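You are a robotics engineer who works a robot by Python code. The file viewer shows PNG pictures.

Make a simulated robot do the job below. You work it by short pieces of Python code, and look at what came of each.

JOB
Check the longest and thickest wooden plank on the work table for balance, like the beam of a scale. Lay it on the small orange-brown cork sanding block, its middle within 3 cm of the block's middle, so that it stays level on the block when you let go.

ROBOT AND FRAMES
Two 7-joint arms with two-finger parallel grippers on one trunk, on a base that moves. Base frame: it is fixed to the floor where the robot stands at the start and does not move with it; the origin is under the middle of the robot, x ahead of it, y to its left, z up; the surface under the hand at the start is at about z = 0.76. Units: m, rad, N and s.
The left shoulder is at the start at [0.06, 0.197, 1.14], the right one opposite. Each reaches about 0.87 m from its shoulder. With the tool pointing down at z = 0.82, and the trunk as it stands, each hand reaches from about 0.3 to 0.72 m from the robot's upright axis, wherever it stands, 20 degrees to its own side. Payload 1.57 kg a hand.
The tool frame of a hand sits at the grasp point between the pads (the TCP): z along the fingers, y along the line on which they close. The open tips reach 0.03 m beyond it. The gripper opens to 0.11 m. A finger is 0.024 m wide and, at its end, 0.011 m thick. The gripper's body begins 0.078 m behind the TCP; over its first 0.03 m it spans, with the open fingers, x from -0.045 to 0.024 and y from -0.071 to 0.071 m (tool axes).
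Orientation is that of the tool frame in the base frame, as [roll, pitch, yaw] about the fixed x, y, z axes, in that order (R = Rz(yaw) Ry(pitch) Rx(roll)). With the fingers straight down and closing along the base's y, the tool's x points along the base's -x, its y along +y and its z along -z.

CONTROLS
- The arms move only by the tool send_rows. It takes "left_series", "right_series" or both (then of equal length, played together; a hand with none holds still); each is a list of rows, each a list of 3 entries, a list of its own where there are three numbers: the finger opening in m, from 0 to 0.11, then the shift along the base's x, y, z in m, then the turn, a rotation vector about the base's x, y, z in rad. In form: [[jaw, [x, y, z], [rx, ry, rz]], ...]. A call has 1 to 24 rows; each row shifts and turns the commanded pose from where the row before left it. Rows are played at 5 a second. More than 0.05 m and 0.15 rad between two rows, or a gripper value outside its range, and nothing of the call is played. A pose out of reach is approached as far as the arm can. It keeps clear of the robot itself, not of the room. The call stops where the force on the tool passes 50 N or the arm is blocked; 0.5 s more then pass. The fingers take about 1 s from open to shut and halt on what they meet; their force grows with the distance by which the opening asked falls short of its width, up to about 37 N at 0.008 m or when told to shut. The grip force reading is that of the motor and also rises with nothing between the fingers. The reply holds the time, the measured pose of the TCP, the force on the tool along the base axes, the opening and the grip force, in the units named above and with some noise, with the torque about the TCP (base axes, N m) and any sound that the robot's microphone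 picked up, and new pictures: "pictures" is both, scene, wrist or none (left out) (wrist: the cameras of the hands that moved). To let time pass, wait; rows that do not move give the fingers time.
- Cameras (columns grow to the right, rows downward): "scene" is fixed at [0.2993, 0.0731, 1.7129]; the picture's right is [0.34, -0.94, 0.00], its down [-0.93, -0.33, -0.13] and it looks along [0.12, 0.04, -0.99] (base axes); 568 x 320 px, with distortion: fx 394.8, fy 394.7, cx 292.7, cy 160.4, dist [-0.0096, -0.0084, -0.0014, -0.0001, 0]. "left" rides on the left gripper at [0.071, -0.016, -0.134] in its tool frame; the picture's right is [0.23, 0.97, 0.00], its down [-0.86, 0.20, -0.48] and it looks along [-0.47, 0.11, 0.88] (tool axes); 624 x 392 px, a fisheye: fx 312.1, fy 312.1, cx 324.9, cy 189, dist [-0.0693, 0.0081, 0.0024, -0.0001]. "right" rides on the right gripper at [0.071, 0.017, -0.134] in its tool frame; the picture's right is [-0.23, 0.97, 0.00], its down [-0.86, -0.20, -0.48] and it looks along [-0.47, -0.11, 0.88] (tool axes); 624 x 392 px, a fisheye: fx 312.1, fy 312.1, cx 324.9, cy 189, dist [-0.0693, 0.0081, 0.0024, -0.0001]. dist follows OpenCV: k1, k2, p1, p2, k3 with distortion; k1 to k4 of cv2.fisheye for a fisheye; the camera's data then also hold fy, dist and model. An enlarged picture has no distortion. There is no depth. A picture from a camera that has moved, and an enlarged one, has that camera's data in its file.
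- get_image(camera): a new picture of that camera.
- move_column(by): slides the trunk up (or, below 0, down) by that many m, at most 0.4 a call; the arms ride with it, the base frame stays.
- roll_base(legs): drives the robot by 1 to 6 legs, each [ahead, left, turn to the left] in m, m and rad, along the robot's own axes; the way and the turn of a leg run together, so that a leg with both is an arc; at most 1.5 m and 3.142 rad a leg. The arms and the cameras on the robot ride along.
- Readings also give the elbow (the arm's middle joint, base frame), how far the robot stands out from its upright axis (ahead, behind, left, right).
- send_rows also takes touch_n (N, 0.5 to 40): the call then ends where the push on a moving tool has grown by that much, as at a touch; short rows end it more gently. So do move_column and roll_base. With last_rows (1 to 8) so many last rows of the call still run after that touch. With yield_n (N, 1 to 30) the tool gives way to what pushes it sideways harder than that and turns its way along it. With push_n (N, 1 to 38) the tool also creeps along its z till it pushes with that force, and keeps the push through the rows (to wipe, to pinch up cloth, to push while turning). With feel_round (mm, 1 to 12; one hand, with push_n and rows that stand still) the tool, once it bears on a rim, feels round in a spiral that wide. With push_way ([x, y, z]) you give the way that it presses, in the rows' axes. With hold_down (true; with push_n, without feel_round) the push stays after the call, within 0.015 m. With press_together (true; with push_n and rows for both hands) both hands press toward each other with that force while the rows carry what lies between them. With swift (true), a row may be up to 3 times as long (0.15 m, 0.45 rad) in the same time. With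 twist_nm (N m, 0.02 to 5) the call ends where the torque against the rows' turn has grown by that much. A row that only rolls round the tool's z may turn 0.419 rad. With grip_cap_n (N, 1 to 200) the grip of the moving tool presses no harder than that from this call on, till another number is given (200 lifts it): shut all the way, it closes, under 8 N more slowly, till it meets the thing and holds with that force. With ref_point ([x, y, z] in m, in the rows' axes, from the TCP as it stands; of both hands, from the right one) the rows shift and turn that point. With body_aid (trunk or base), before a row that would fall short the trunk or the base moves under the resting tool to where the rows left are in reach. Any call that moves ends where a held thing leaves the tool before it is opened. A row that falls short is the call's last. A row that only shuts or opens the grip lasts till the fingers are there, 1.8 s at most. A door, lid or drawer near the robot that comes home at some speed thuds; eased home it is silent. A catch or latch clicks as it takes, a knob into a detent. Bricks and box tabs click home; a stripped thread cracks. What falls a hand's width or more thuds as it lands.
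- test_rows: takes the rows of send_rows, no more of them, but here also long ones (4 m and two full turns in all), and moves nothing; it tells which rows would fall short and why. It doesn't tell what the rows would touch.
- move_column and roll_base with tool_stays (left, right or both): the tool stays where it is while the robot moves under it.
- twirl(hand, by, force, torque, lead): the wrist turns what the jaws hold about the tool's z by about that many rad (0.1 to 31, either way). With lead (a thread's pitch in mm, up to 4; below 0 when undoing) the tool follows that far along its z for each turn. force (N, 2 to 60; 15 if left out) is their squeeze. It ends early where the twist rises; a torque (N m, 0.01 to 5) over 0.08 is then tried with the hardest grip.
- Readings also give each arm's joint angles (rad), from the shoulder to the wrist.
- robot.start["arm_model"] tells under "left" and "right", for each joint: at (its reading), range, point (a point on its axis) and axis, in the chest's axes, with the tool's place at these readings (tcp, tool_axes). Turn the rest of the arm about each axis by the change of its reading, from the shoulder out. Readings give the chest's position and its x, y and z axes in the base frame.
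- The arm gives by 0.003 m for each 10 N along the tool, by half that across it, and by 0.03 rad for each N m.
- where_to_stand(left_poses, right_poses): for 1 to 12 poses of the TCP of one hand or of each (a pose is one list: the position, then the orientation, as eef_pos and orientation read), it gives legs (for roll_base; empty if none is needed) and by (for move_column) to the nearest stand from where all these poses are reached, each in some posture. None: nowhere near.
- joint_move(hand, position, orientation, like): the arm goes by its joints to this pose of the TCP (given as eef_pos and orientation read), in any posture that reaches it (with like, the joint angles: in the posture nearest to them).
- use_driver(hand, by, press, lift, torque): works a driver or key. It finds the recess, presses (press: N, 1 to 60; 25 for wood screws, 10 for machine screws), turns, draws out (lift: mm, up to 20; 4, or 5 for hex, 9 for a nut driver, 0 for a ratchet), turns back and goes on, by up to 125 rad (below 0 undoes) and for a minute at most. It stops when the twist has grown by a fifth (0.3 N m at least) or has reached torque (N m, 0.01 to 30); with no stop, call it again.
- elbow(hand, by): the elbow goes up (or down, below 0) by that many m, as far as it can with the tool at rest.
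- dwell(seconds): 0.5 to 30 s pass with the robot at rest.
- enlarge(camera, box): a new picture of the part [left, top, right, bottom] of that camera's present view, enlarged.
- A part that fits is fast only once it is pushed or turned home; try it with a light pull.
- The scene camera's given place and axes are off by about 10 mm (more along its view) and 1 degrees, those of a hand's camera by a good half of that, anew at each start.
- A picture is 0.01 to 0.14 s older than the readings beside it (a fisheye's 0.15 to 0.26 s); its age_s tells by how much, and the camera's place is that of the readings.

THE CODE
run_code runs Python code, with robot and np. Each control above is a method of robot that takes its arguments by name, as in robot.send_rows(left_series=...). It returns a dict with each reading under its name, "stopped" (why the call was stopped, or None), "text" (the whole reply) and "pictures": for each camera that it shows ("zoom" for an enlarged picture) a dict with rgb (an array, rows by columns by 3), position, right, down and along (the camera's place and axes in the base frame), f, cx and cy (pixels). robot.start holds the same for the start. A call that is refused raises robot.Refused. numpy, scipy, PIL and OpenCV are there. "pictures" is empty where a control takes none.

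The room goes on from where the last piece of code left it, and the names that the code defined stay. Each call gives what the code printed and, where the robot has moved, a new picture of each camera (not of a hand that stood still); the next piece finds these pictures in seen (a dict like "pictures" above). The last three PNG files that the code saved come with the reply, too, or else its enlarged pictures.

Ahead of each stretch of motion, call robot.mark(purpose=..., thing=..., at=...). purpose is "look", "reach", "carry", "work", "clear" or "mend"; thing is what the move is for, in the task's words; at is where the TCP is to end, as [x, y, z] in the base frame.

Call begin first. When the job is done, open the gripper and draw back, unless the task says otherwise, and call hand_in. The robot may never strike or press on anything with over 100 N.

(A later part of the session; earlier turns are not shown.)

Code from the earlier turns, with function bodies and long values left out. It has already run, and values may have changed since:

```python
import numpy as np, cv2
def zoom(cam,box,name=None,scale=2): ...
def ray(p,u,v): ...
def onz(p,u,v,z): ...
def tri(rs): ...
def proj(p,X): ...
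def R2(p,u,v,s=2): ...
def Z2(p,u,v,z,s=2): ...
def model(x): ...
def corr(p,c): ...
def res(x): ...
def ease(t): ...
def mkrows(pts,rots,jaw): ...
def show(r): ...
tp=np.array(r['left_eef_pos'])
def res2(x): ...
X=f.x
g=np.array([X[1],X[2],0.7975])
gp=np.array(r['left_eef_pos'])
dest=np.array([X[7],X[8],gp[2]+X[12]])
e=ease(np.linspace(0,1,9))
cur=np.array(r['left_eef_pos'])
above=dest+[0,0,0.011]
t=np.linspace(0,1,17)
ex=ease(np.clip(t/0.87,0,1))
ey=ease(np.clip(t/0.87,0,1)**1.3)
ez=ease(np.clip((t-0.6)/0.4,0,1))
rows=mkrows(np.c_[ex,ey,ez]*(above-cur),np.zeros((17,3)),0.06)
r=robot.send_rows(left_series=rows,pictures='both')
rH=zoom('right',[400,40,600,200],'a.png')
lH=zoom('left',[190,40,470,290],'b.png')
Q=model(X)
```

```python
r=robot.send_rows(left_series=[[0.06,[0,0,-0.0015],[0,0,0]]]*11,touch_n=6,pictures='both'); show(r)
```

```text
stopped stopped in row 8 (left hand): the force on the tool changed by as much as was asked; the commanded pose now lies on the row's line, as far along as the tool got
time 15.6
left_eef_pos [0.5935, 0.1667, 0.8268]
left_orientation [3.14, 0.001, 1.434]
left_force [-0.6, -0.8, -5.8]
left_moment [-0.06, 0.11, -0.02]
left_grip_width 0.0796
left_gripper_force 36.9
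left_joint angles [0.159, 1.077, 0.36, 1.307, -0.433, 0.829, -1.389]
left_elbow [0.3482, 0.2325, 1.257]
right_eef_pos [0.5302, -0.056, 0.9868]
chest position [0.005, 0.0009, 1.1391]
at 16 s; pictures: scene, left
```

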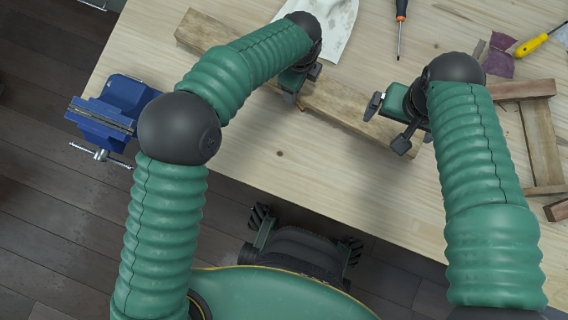

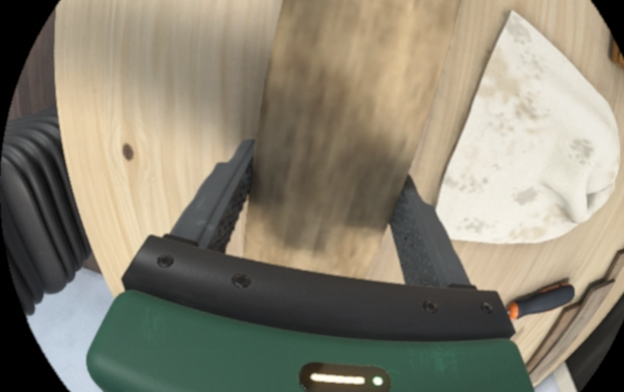

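```python
r=robot.send_rows(left_series=[[0.06,[0,0,-0.001],[0,0,0]],[0.06,[0,0,-0.0008],[0,0,0]]]); show(r)
```

```text
stopped None
time 16.0
left_eef_pos [0.5933, 0.1667, 0.8267]
left_orientation [3.138, 0.001, 1.436]
left_force [0.6, -0.2, -4.2]
left_moment [-0.07, 0.05, 0.0]
left_grip_width 0.0796
left_gripper_force 37.0
left_joint angles [0.159, 1.077, 0.36, 1.311, -0.433, 0.827, -1.388]
left_elbow [0.3482, 0.2325, 1.257]
right_eef_pos [0.5302, -0.056, 0.9869]
chest position [0.0051, 0.0009, 1.1392]
at 16 s; pictures: scene
```

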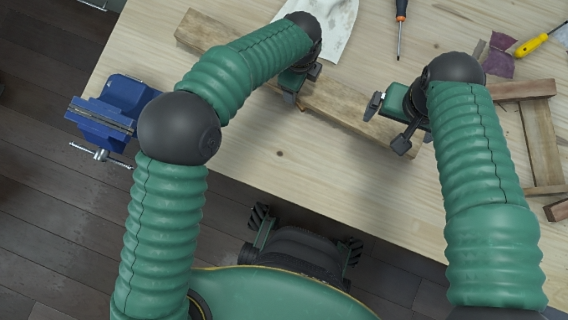

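```python
cur=np.array(r['left_eef_pos']); end=np.array([0.47,0.26,0.99])
robot.mark(purpose='clear',thing='longest and thickest wooden plank',at=end.tolist())
r=robot.send_rows(left_series=[[0.085,[0,0,0],[0,0,0]],[0.11,[0,0,0],[0,0,0]]],pictures='both'); show(r)
rH=zoom('right',[400,40,600,200],'a.png')
```

```text
stopped None
time 18.1
left_eef_pos [0.5922, 0.1669, 0.828]
left_orientation [3.138, 0.001, 1.434]
left_force [-0.3, -1.0, -0.5]
left_moment [-0.02, -0.02, 0.0]
left_grip_width 0.1094
left_gripper_force 0.1
left_joint angles [0.161, 1.079, 0.36, 1.309, -0.433, 0.827, -1.389]
left_elbow [0.3482, 0.2325, 1.257]
right_eef_pos [0.5298, -0.0562, 0.9869]
chest position [0.0028, 0.0013, 1.1394]
at 18 s; pictures: scene, left, a.png
```

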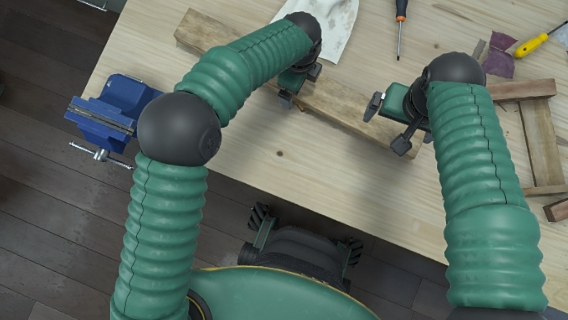

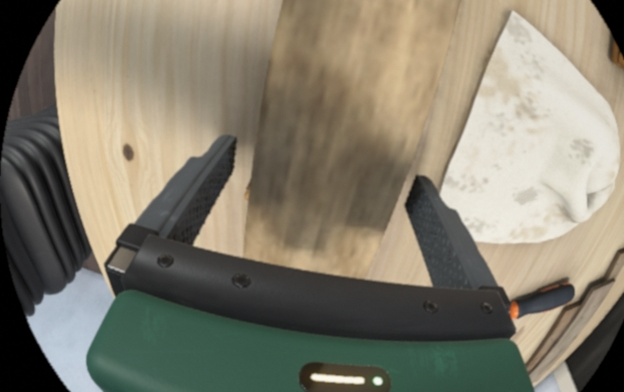

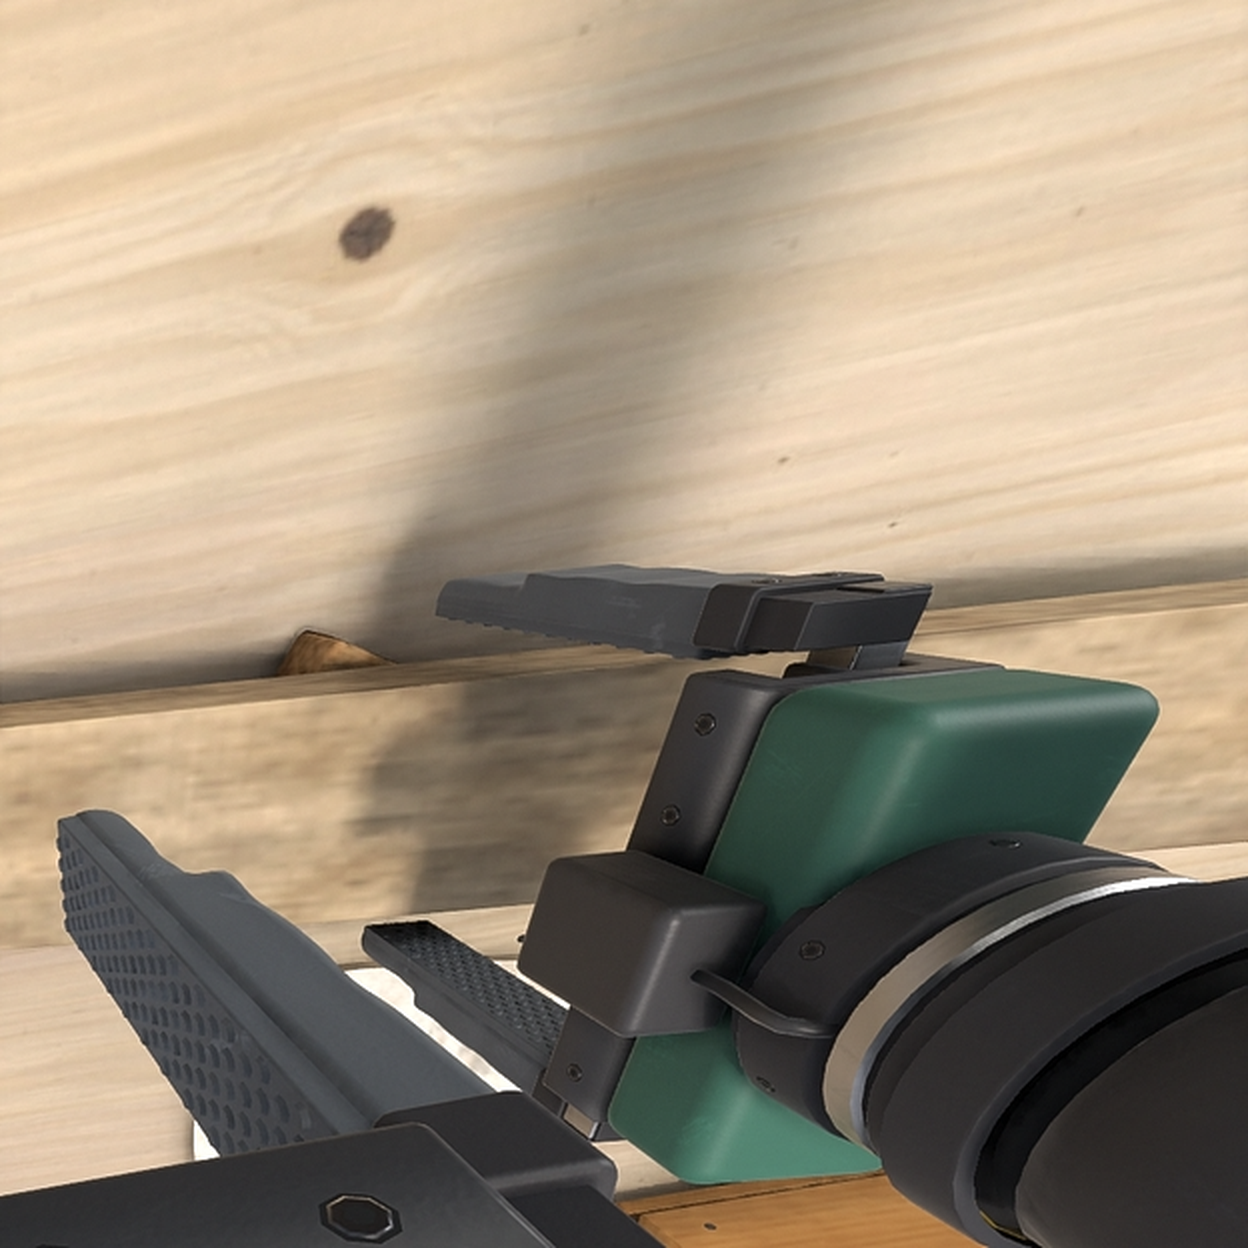

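```python
t=np.linspace(0,1,14); ez=ease(t); exy=ease(np.clip((t-0.42)/0.58,0,1))
end=np.array([0.49,0.22,0.99])
robot.mark(purpose='clear',thing='longest and thickest wooden plank',at=end.tolist())
rows=mkrows(np.c_[exy,exy,ez]*(end-np.array(r['left_eef_pos'])),np.zeros((14,3)),0.11)
r=robot.send_rows(left_series=rows,pictures='both'); show(r)
fA=zoom('scene',[150,0,246,54],'a.png')
fB=zoom('right',[180,50,300,170],'b.png')
fC=zoom('left',[330,20,520,220],'c.png')
```

```text
stopped None
time 21.1
left_eef_pos [0.4925, 0.2189, 0.9864]
left_orientation [3.136, 0.001, 1.434]
left_force [-0.6, -0.2, -0.7]
left_moment [0.0, -0.01, 0.01]
left_grip_width 0.1094
left_gripper_force 0.0
left_joint angles [0.429, 0.501, 0.476, 1.812, -0.284, 0.894, -1.529]
left_elbow [0.2274, 0.2563, 1.3954]
right_eef_pos [0.5297, -0.056, 0.9871]
chest position [0.0029, -0.0004, 1.1403]
at 21 s; pictures: scene, left, a.png, b.png, c.png
```

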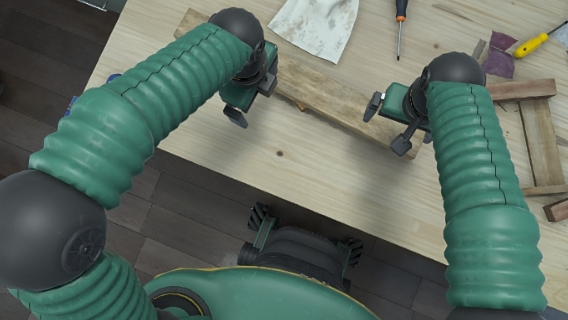

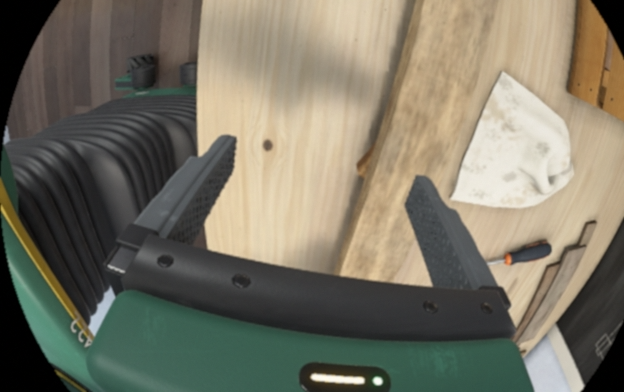

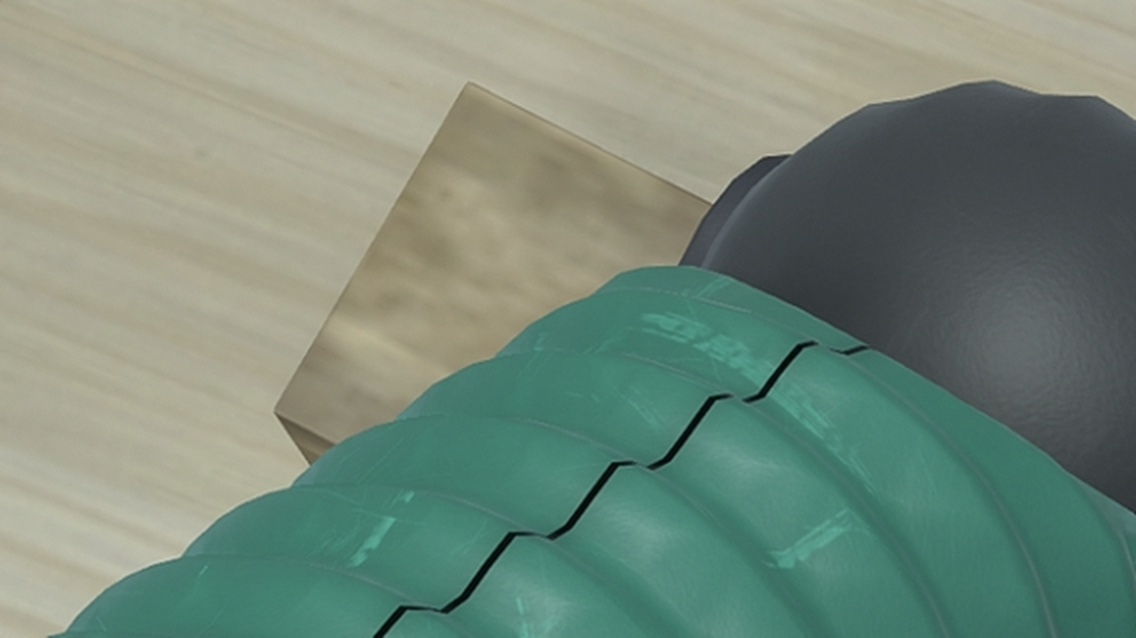

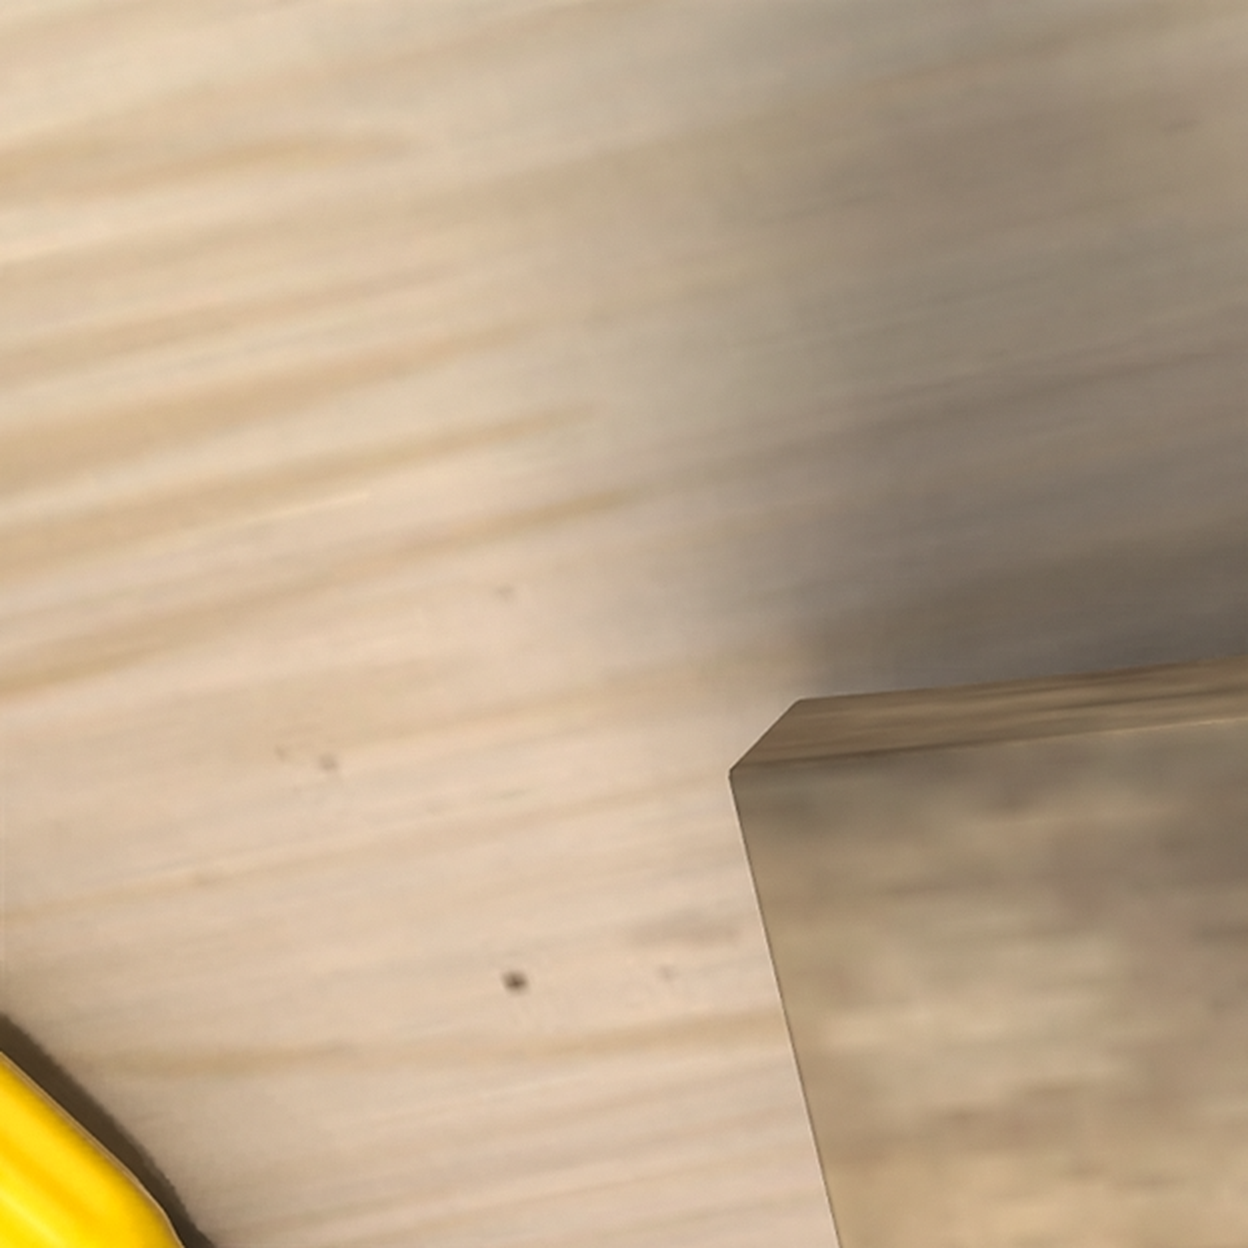

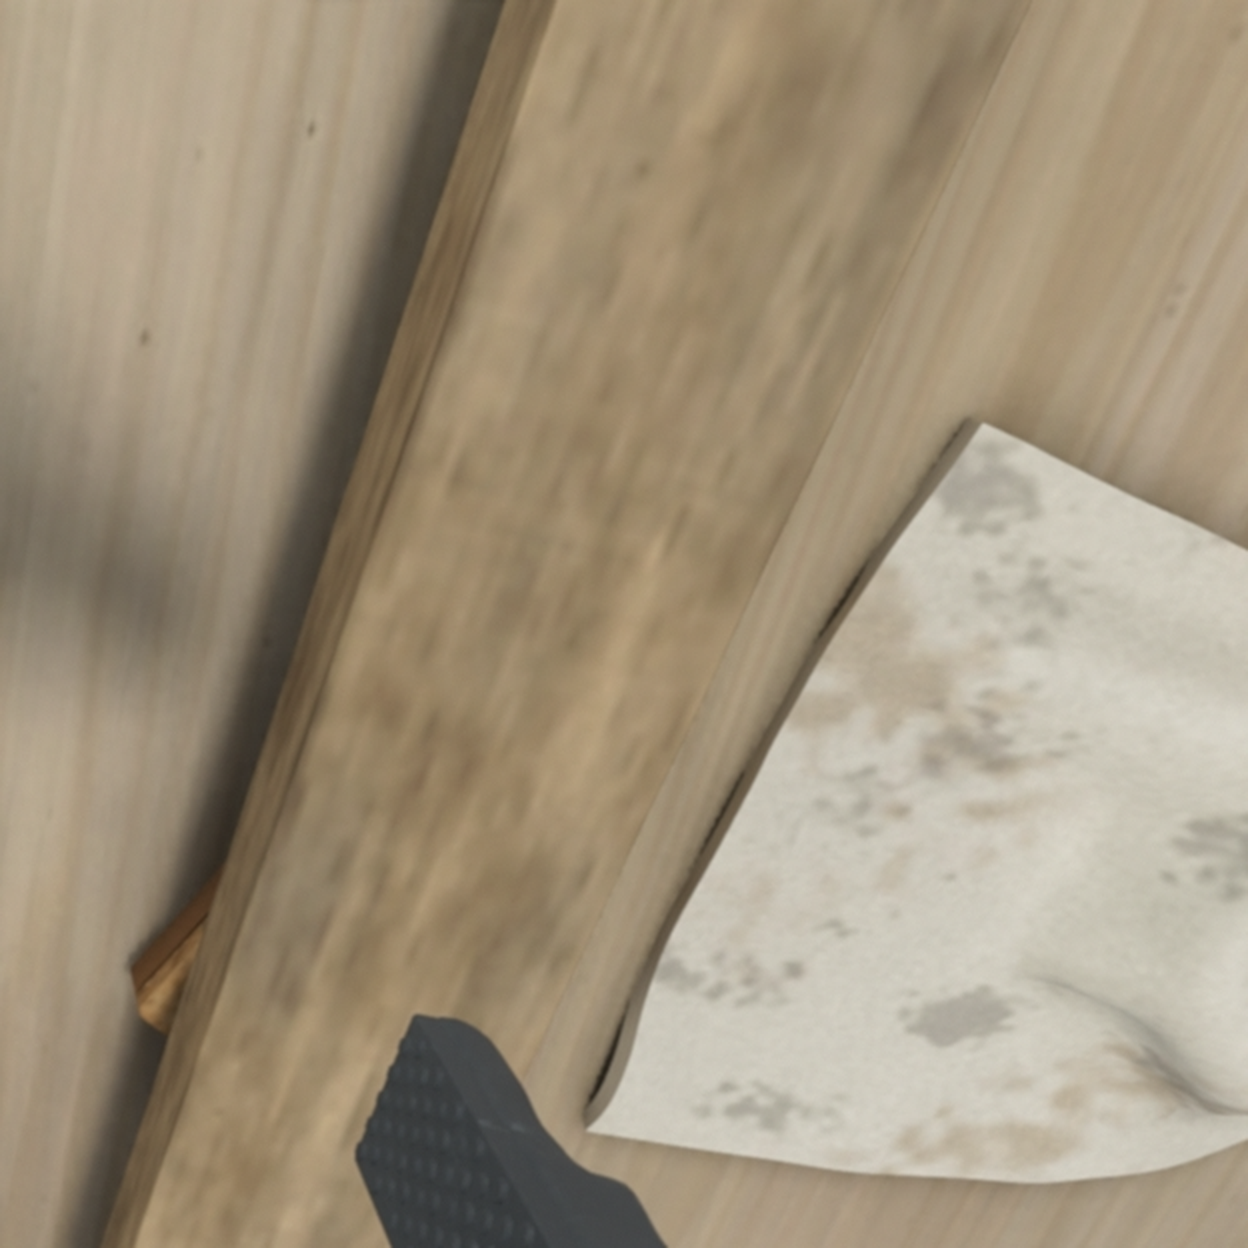

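```python
zt=X[0]+X[6]+0.028
A1=Z2(corr(fA,X[15:21]),468,81,zt);A2=Z2(corr(fA,X[15:21]),274,412,zt);B2=Z2(corr(fB,X[27:33]),729,773,zt)
mid=(A1+B2)/2
print(A1,A2,B2,'len',np.linalg.norm(A2-B2),'wid',np.linalg.norm(A1-A2),'mid',mid,'offset',mid[:2]-X[7:9])
print('block corner now',Z2(corr(fC,X[21:27]),131,968,X[0]),'before',model(X)['b_near_b'])
fD=zoom('left',[490,200,610,360],'a.png')
Lz=corr(r['pictures']['left'],X[21:27]); print(onz(Lz,590,222,0.765),onz(Lz,520,342,0.765))
fE=zoom('right',[0,100,260,320],'b.png')
```

```text
[0.6744 0.4759 0.8204] [0.5957 0.4859 0.8204] [ 0.5156 -0.1415  0.8204] len 0.632499892583991 wid 0.07932934407274875 mid [0.595  0.1672 0.8204] offset [-0.0004 -0.0008]
block corner now [0.541  0.1401 0.7575] before [0.54   0.1387 0.7575]
[1.065 0.076 0.765] [ 1.1051 -0.3443  0.765 ]
at 21 s; pictures: a.png, b.png
```

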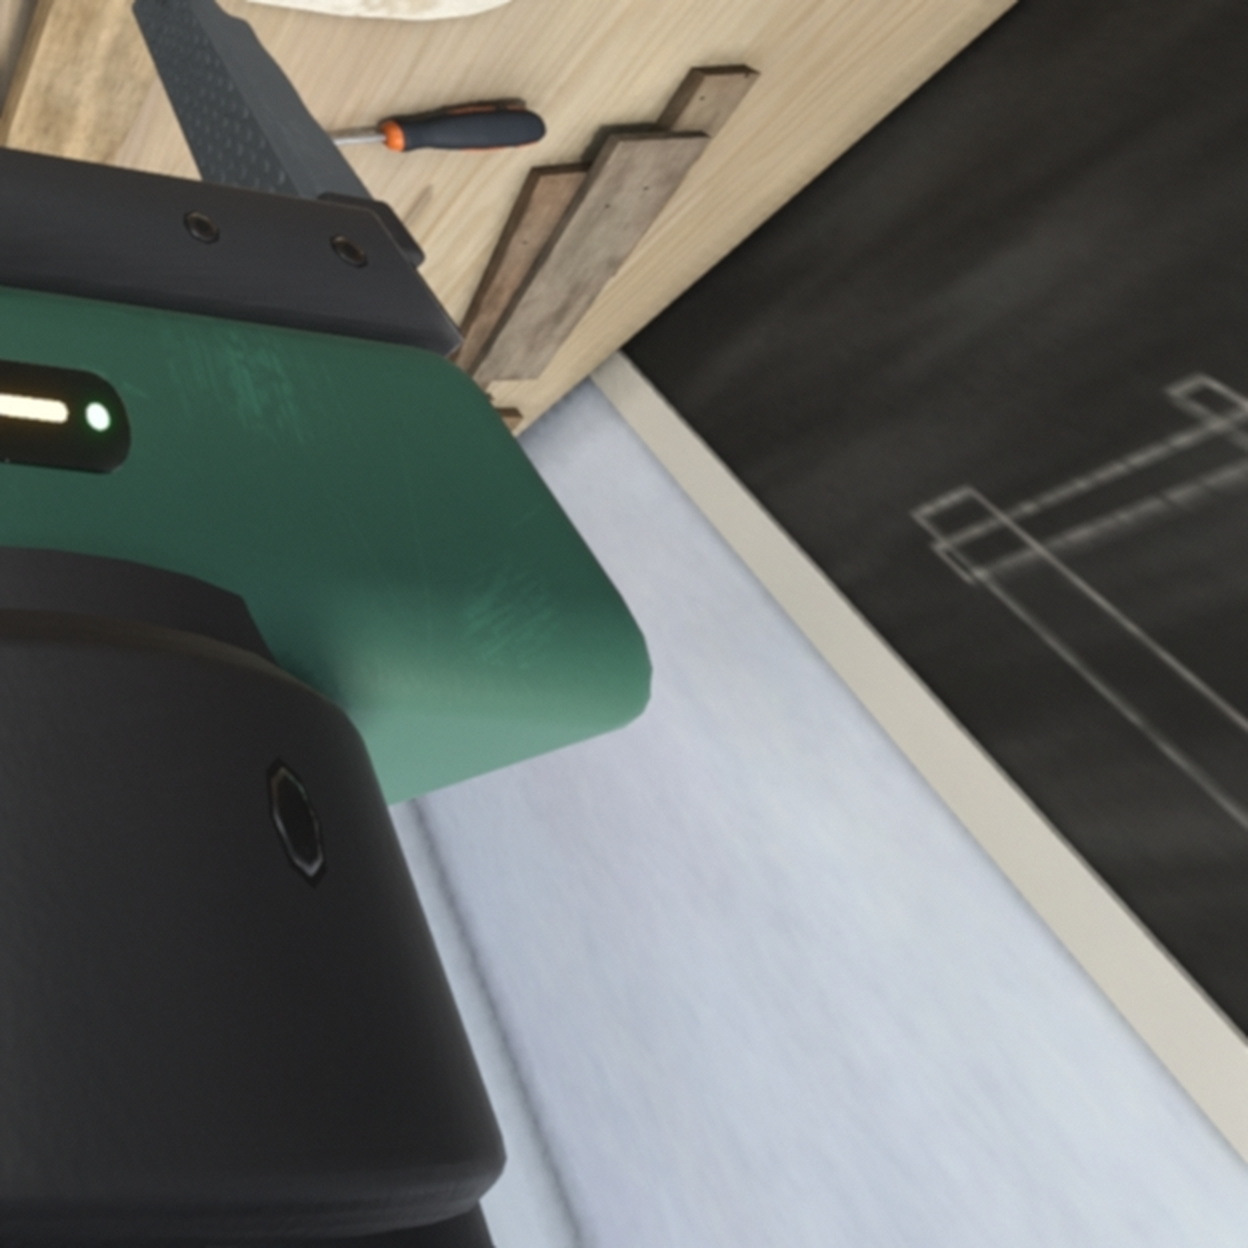

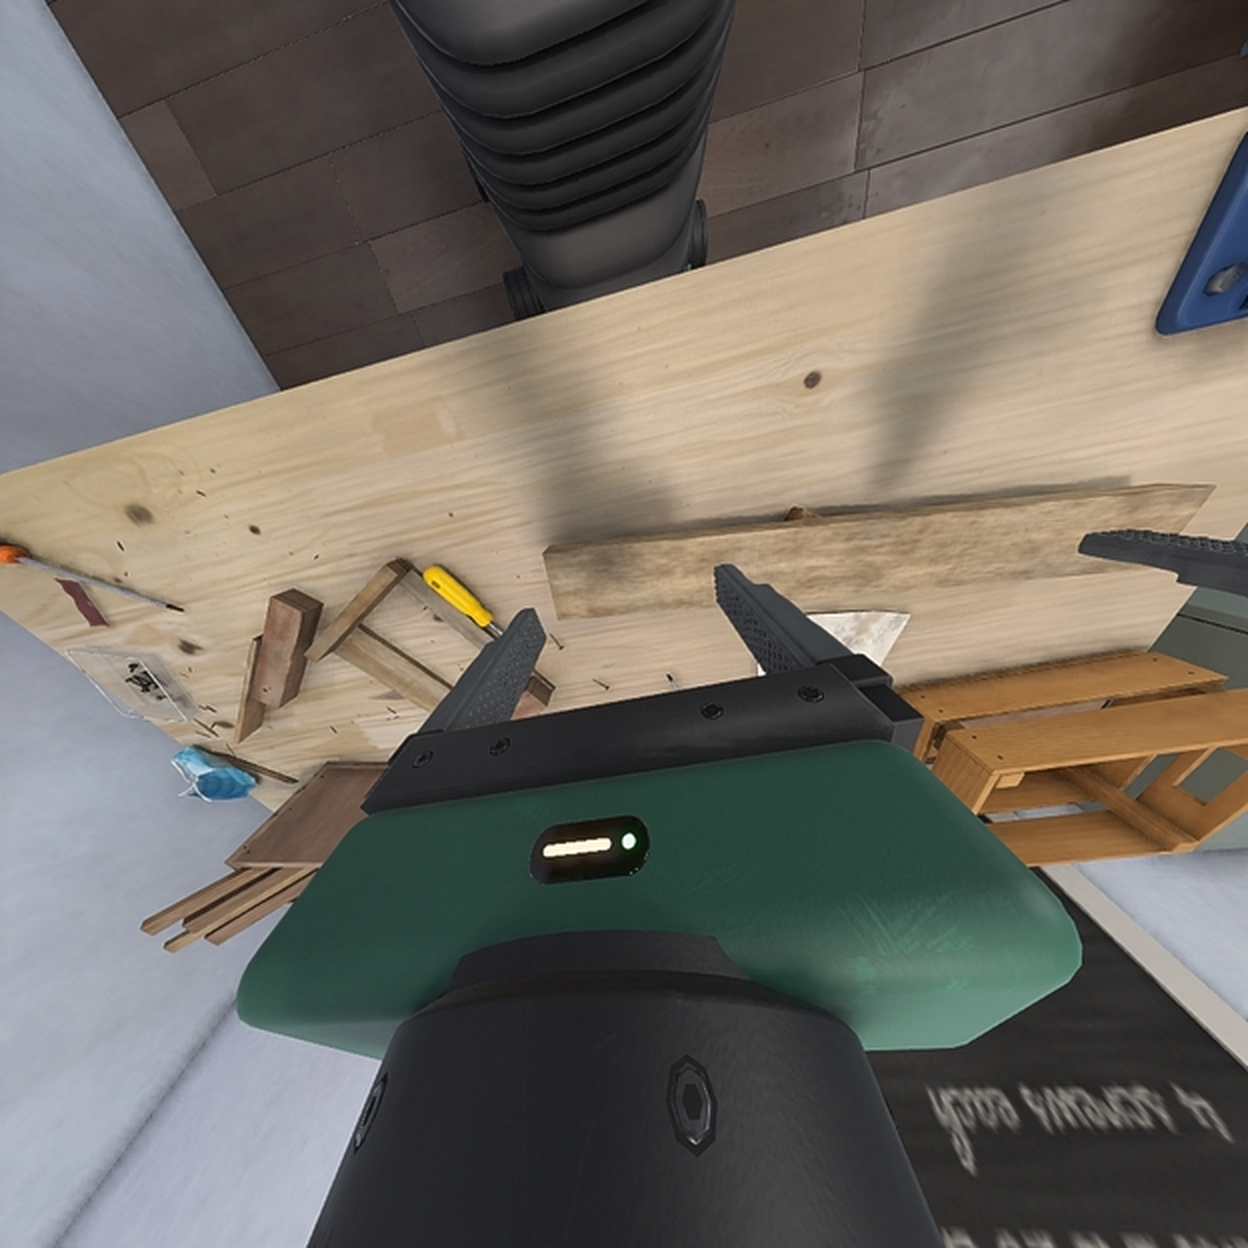

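Request:
hand_in()

```text
Handed in.
```

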